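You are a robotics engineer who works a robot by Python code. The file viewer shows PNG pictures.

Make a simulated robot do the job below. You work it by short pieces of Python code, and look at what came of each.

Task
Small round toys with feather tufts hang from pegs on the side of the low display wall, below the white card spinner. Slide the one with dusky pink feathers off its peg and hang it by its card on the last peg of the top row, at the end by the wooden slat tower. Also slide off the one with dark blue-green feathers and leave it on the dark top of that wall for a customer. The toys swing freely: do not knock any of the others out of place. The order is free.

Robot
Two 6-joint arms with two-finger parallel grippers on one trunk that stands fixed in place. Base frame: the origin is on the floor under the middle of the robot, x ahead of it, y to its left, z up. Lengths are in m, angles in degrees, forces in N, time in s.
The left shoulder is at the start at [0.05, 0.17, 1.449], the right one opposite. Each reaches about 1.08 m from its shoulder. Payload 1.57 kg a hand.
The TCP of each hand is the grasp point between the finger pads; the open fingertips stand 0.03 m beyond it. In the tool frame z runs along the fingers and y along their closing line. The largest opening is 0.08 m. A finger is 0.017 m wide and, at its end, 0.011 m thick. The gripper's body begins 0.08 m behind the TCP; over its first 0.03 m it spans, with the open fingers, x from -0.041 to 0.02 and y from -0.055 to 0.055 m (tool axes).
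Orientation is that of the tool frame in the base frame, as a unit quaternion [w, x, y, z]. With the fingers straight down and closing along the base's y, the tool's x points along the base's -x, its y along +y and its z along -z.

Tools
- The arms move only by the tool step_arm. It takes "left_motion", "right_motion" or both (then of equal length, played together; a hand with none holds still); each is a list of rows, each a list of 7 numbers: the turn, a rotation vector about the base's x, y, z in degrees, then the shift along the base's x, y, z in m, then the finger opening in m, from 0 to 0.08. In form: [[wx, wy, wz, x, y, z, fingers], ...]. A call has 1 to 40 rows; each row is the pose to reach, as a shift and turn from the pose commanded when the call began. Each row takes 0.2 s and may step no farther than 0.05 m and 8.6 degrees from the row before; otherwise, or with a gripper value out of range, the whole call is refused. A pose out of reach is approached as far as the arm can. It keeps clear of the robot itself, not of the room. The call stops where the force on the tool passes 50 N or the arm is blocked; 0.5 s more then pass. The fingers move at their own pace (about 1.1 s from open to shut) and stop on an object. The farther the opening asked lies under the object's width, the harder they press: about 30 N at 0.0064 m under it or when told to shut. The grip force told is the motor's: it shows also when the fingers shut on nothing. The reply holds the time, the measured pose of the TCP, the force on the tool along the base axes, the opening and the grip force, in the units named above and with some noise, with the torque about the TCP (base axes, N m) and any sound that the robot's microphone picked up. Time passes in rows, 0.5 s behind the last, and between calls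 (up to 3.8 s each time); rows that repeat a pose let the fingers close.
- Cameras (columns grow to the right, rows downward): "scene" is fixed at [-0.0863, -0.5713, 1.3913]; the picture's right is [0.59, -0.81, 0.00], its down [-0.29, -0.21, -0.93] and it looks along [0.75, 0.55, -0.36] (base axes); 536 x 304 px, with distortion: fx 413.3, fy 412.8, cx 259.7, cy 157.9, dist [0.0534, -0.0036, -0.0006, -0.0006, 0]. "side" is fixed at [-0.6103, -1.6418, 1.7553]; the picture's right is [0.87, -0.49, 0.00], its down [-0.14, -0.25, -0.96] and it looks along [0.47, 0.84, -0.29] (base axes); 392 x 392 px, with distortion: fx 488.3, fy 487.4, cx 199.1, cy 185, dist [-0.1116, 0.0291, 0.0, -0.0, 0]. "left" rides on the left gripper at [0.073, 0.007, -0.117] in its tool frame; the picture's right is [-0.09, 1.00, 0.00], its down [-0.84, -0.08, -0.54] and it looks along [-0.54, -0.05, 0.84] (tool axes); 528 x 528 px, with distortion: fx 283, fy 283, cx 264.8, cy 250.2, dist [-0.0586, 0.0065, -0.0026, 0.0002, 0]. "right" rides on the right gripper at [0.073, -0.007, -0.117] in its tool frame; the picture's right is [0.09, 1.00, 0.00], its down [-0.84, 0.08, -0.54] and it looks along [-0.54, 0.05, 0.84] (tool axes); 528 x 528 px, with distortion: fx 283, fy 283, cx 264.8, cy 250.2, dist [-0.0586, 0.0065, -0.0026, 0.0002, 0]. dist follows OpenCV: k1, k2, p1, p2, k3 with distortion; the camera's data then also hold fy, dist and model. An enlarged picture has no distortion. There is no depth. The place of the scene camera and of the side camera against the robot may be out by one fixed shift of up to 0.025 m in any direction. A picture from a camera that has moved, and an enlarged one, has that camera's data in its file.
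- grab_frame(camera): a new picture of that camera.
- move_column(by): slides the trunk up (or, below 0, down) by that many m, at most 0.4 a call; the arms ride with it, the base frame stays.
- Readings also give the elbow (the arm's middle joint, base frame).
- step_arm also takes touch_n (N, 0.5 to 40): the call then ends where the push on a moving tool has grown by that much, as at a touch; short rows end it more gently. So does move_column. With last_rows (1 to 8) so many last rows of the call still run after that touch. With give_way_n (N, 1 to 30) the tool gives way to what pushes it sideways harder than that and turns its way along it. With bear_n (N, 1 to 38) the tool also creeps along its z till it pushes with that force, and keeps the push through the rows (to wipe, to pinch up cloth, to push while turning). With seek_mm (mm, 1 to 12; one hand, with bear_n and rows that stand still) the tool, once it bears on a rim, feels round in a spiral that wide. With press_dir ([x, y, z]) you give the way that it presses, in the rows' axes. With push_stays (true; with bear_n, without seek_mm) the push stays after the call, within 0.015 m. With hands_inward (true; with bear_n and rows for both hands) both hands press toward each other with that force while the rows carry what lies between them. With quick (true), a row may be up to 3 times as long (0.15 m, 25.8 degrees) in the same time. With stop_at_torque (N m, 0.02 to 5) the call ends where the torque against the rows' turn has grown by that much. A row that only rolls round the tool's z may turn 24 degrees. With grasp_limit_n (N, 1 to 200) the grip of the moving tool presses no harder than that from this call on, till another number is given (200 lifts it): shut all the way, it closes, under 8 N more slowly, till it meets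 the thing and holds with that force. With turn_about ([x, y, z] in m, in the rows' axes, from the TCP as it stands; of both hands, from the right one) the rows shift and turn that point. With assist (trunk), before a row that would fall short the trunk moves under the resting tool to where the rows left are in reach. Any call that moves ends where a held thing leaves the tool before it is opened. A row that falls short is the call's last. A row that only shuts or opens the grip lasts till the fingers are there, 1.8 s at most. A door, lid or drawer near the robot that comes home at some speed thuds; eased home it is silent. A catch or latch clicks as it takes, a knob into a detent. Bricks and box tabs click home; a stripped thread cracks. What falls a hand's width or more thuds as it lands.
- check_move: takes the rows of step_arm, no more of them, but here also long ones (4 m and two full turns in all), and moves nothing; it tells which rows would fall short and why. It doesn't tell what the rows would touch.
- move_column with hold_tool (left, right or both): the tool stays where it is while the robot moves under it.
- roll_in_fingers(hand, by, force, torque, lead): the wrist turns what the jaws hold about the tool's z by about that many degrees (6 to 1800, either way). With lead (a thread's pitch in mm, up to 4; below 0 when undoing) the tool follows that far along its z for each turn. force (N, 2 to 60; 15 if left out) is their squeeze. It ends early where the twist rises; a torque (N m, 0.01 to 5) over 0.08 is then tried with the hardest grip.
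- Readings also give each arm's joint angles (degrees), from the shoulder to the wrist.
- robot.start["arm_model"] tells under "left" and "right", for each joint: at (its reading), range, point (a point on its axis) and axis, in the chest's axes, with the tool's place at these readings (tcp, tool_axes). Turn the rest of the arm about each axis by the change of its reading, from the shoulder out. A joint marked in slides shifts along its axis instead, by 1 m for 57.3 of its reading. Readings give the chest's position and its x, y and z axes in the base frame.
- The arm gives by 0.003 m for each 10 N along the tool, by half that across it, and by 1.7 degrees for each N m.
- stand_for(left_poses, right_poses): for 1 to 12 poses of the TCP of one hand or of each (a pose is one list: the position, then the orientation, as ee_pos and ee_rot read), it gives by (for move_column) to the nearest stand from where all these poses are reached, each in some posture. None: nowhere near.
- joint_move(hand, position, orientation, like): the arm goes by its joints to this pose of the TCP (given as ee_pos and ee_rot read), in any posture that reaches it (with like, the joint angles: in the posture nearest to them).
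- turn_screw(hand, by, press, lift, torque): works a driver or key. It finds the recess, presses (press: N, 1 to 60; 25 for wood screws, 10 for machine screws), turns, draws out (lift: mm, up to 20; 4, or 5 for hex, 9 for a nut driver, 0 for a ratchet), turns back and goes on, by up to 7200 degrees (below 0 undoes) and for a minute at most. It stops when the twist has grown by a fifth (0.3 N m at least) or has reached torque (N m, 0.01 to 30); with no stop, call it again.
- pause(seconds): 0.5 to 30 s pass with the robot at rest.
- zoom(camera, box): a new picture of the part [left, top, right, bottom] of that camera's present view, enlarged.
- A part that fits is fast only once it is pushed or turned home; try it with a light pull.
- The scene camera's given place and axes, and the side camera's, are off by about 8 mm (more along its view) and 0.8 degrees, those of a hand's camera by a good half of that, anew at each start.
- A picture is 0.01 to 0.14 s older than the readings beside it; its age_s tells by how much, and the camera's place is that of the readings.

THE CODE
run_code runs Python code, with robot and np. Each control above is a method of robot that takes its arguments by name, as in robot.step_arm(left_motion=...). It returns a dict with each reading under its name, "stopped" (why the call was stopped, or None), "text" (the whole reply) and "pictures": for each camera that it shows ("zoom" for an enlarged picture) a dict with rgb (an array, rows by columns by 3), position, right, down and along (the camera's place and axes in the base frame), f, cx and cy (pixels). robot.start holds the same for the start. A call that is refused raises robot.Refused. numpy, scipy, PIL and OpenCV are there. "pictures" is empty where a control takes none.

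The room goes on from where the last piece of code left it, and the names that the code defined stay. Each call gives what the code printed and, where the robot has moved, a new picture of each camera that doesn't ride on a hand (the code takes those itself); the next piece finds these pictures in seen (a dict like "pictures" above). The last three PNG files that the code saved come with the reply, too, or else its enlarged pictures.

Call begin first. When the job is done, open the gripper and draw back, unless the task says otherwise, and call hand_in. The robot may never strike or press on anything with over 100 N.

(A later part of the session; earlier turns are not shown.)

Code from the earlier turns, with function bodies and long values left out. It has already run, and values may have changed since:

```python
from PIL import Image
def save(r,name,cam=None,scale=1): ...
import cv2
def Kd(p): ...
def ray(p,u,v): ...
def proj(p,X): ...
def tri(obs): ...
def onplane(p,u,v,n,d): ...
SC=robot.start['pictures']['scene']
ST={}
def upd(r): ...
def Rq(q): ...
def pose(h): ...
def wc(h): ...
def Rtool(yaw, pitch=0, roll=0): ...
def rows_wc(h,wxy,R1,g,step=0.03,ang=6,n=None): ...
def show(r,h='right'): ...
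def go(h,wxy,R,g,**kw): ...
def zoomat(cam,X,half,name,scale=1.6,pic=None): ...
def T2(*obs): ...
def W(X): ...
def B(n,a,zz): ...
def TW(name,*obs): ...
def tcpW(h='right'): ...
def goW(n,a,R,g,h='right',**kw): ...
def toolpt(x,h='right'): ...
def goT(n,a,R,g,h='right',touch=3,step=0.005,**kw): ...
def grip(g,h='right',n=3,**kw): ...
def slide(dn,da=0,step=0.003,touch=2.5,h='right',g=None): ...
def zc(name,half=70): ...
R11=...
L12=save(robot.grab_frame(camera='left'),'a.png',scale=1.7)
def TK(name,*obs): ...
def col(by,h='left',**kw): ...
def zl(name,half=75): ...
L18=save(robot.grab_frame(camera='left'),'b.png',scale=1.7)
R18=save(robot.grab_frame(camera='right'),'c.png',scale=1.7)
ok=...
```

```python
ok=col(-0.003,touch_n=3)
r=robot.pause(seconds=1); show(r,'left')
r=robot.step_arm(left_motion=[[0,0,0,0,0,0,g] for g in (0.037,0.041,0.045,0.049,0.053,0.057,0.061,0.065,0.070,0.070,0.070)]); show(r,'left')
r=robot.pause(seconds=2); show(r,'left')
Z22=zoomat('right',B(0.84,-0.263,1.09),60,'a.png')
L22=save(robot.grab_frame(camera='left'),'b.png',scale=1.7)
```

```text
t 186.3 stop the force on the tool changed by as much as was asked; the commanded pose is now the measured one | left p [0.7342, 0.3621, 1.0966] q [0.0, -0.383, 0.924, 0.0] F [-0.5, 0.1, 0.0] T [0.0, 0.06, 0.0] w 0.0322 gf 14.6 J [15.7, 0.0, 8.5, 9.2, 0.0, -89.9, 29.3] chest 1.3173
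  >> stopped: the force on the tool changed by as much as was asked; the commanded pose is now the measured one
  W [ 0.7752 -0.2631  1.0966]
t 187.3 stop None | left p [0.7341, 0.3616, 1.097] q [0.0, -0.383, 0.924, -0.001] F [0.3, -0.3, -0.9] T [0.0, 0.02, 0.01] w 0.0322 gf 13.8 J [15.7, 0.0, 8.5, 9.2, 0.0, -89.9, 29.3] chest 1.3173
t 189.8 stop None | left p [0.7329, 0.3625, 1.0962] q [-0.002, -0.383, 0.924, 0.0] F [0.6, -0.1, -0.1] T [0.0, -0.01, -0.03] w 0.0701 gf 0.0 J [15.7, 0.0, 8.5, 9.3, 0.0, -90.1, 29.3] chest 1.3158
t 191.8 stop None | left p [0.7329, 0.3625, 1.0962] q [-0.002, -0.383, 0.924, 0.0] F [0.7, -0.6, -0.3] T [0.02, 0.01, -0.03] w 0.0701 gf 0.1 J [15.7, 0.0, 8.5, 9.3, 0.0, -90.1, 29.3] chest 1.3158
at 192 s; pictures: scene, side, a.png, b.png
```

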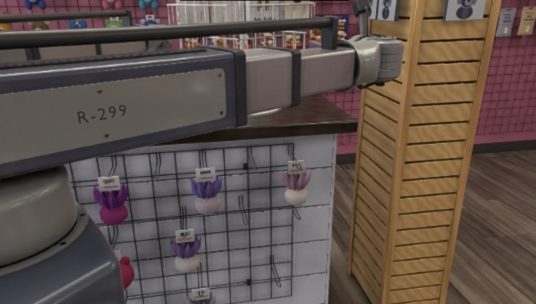

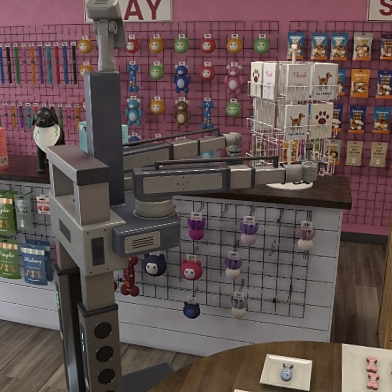

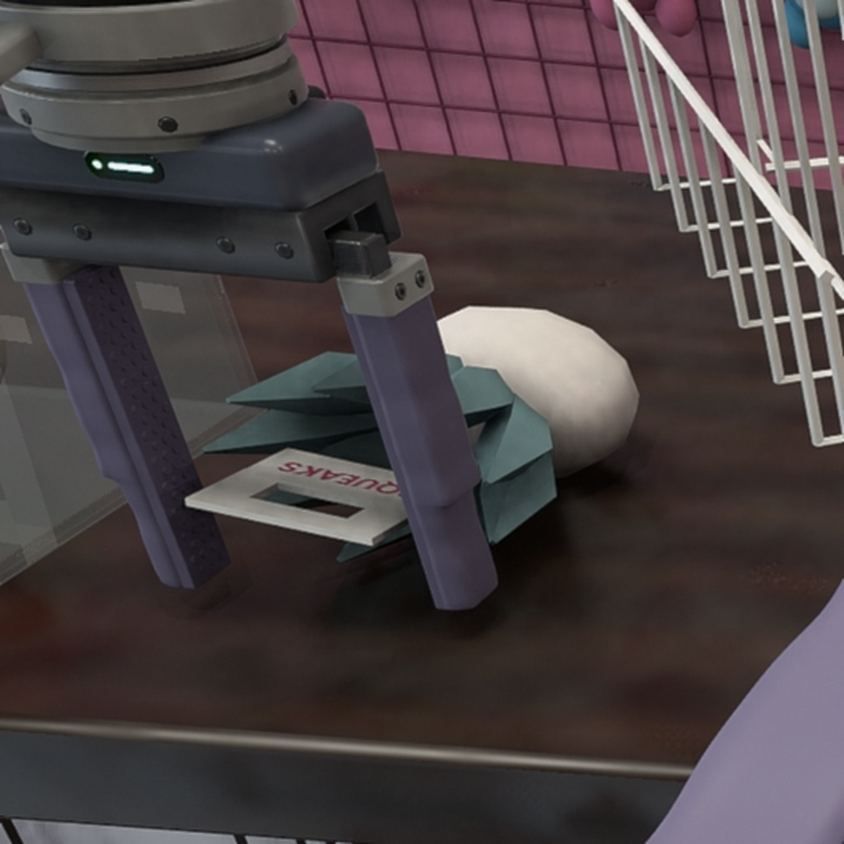

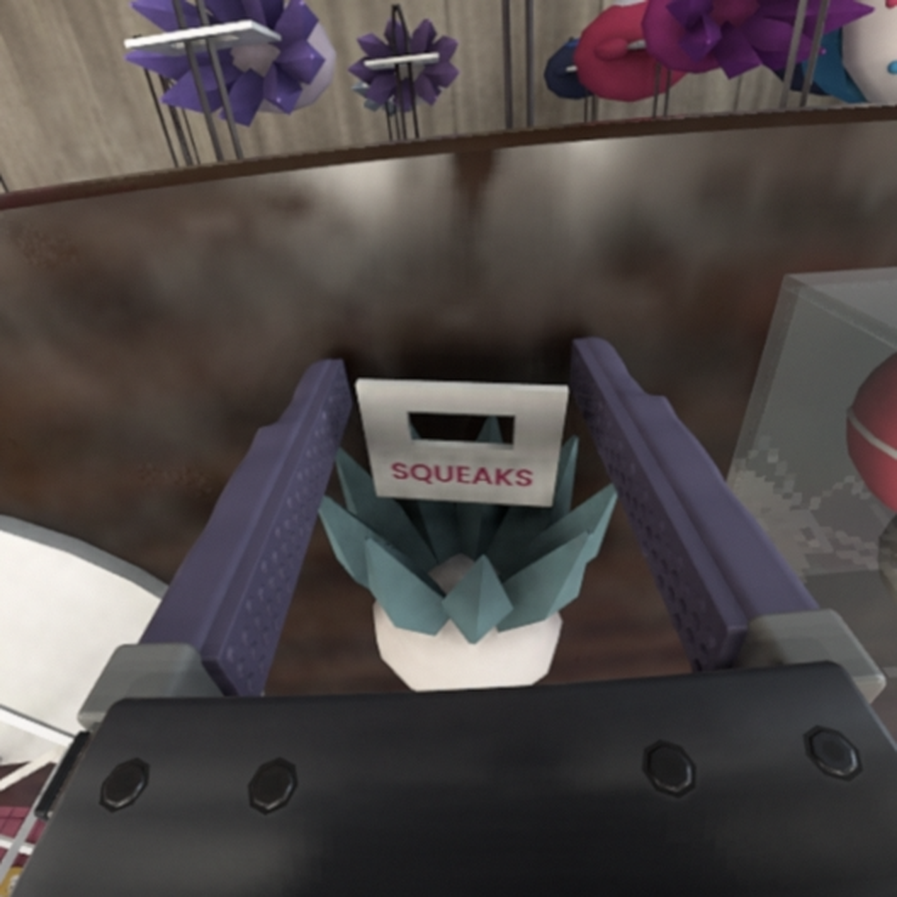

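```python
G=0.08
grip(0.08,'left',n=2)
ok=slide(-0.04,h='left',step=0.005,touch=3)
if ok:
    col(0.125)
    ok=go('left',B(0.58,-0.28,0)[:2],Rtool(225,-90),0.08,step=0.015)
r=robot.pause(seconds=4); show(r,'left')
Z23=zoomat('right',B(0.84,-0.263,1.09),60,'a.png')
L23=save(robot.grab_frame(camera='left'),'b.png',scale=1.7)
save(robot.zoom(camera='scene',box=[60,60,360,304]),'c.png','zoom',1.8);
```

```text
t 192.8 stop None | left p [0.7327, 0.362, 1.0962] q [-0.002, -0.383, 0.924, 0.0] F [0.0, 0.6, 0.6] T [-0.01, -0.04, 0.02] w 0.0802 gf 0.1 J [15.6, 0.0, 8.5, 9.3, 0.0, -90.2, 29.3] chest 1.3158
t 194.8 stop None | left p [0.7056, 0.3326, 1.096] q [-0.001, -0.383, 0.924, 0.001] F [-0.4, 0.4, 0.5] T [-0.03, -0.02, 0.0] w 0.0802 gf 0.1 J [13.9, 0.0, 7.5, 8.2, 0.0, -90.1, 31.1] chest 1.3158
  W [ 0.7341 -0.2638  1.096 ]
t 196.9 stop None | left p [0.7056, 0.3319, 1.2204] q [-0.002, -0.383, 0.924, 0.0] F [0.8, -0.2, 0.1] T [0.02, 0.0, 0.01] w 0.0802 gf 0.1 J [13.9, 0.0, 7.5, 8.3, 0.0, -90.2, 31.1] chest 1.4419
  W [ 0.7336 -0.2642  1.2204]
t 199.8 stop None | left p [0.6064, 0.2118, 1.2223] q [0.003, -0.383, 0.924, 0.002] F [0.1, 0.6, 0.2] T [0.01, -0.04, -0.01] w 0.0802 gf 0.0 J [4.2, 0.0, 4.1, 4.8, -0.3, -89.7, 40.8] chest 1.442
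t 203.8 stop None | left p [0.6068, 0.2112, 1.2227] q [0.003, -0.383, 0.924, 0.002] F [0.6, 0.2, 0.5] T [0.01, 0.01, -0.04] w 0.0802 gf 0.1 J [4.3, 0.0, 4.1, 4.8, -0.3, -89.7, 40.7] chest 1.442
at 204 s; pictures: scene, side, a.png, b.png, c.png
```

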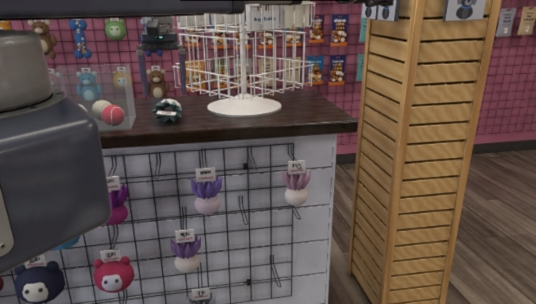

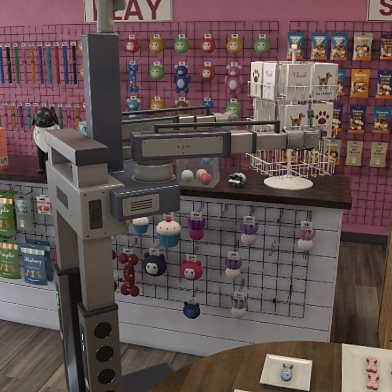

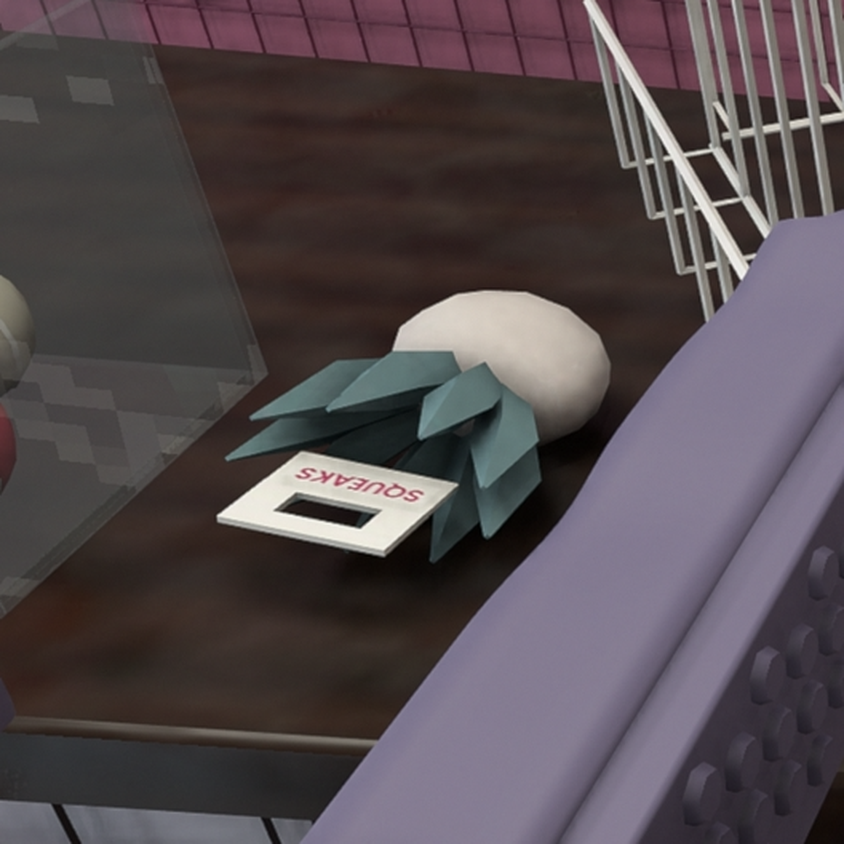

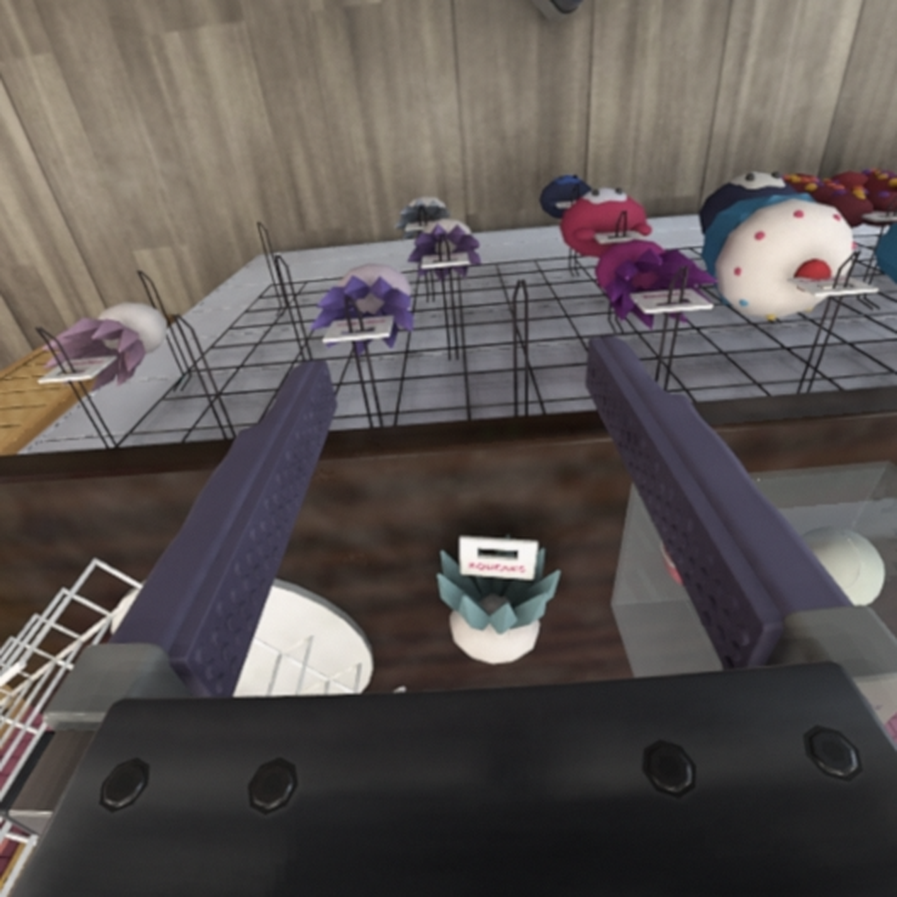

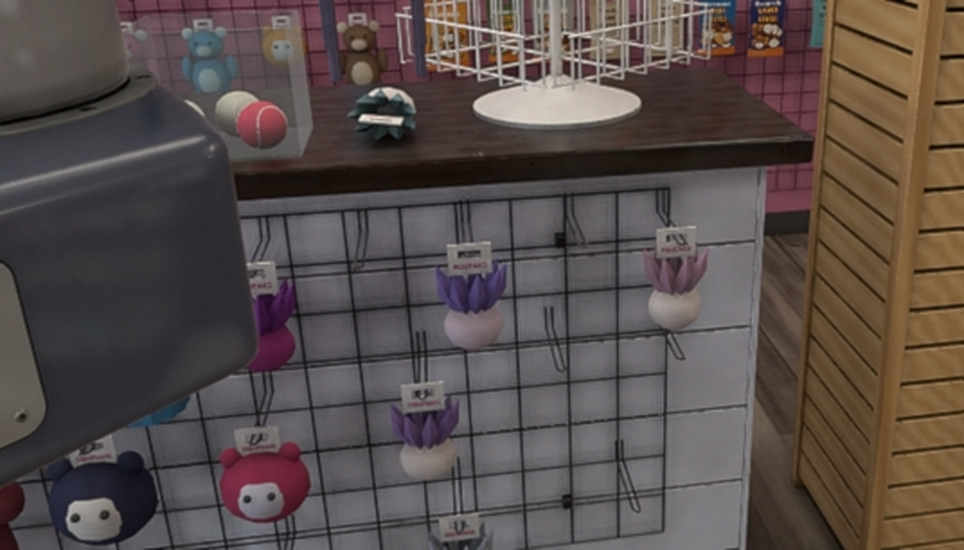

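```python
r=robot.pause(seconds=5); show(r,'left'); show(r)
now=robot.grab_frame(camera='scene')['pictures']['scene']['rgb']
d=np.abs(cv2.GaussianBlur(now,(3,3),0).astype(int)-cv2.GaussianBlur(SC['rgb'],(3,3),0).astype(int)).max(2)
im=np.vstack([now,np.dstack([np.clip(d*4,0,255).astype(np.uint8)]*3)])
Image.fromarray(im).resize((965,1094)).save('a.png')
Z24=zoomat('right',B(0.84,-0.263,1.09),60,'b.png',scale=1)
```

```text
t 208.8 stop None | left p [0.6068, 0.2112, 1.2227] q [0.003, -0.383, 0.924, 0.002] F [-0.7, 0.1, 0.2] T [0.0, 0.01, -0.01] w 0.0802 gf 0.0 J [4.3, 0.0, 4.1, 4.8, -0.3, -89.7, 40.7] chest 1.442
t 208.8 stop None | right p [0.7522, -0.1746, 1.4405] q [-0.271, 0.653, 0.274, 0.652] F [0.4, -0.3, 0.0] T [0.01, 0.01, -0.01] w 0.08 gf 0.1 J [16.4, 0.0, 4.2, 5.6, 89.9, -61.6, 89.9] chest 1.442
at 209 s; pictures: scene, side, a.png, b.png
```

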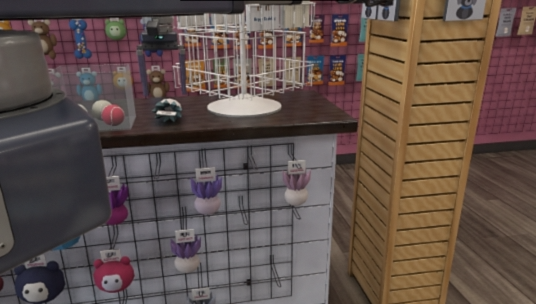

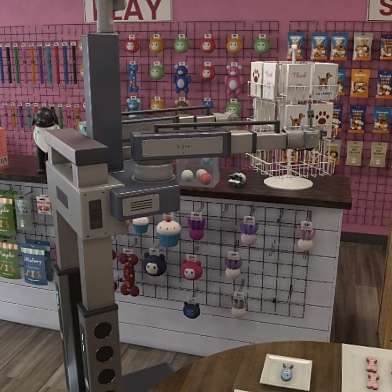

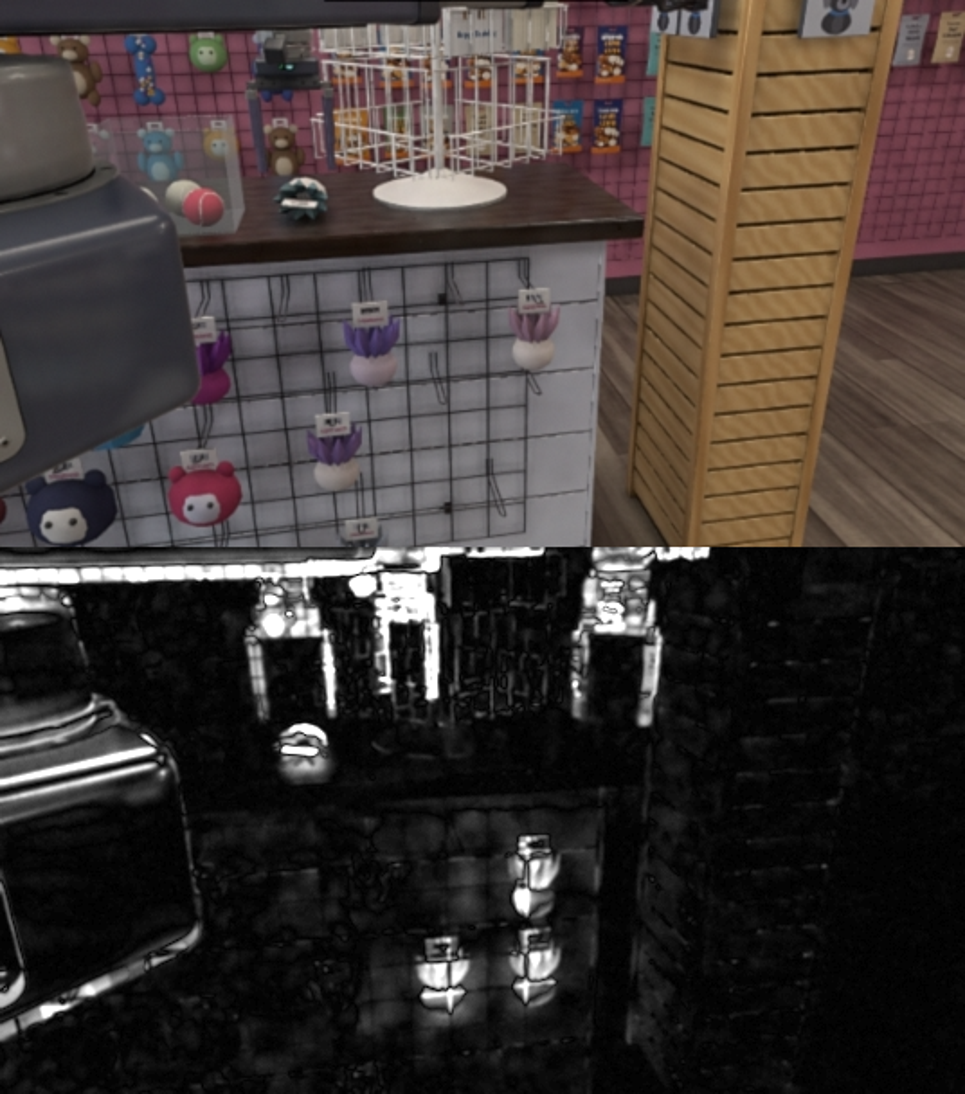

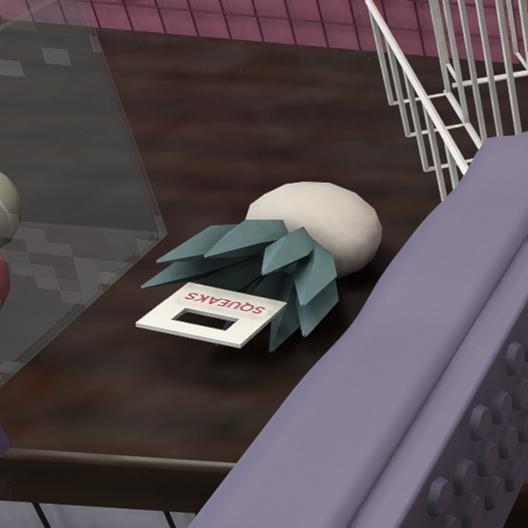

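Request:
hand_in()

```text
Handed in.
```

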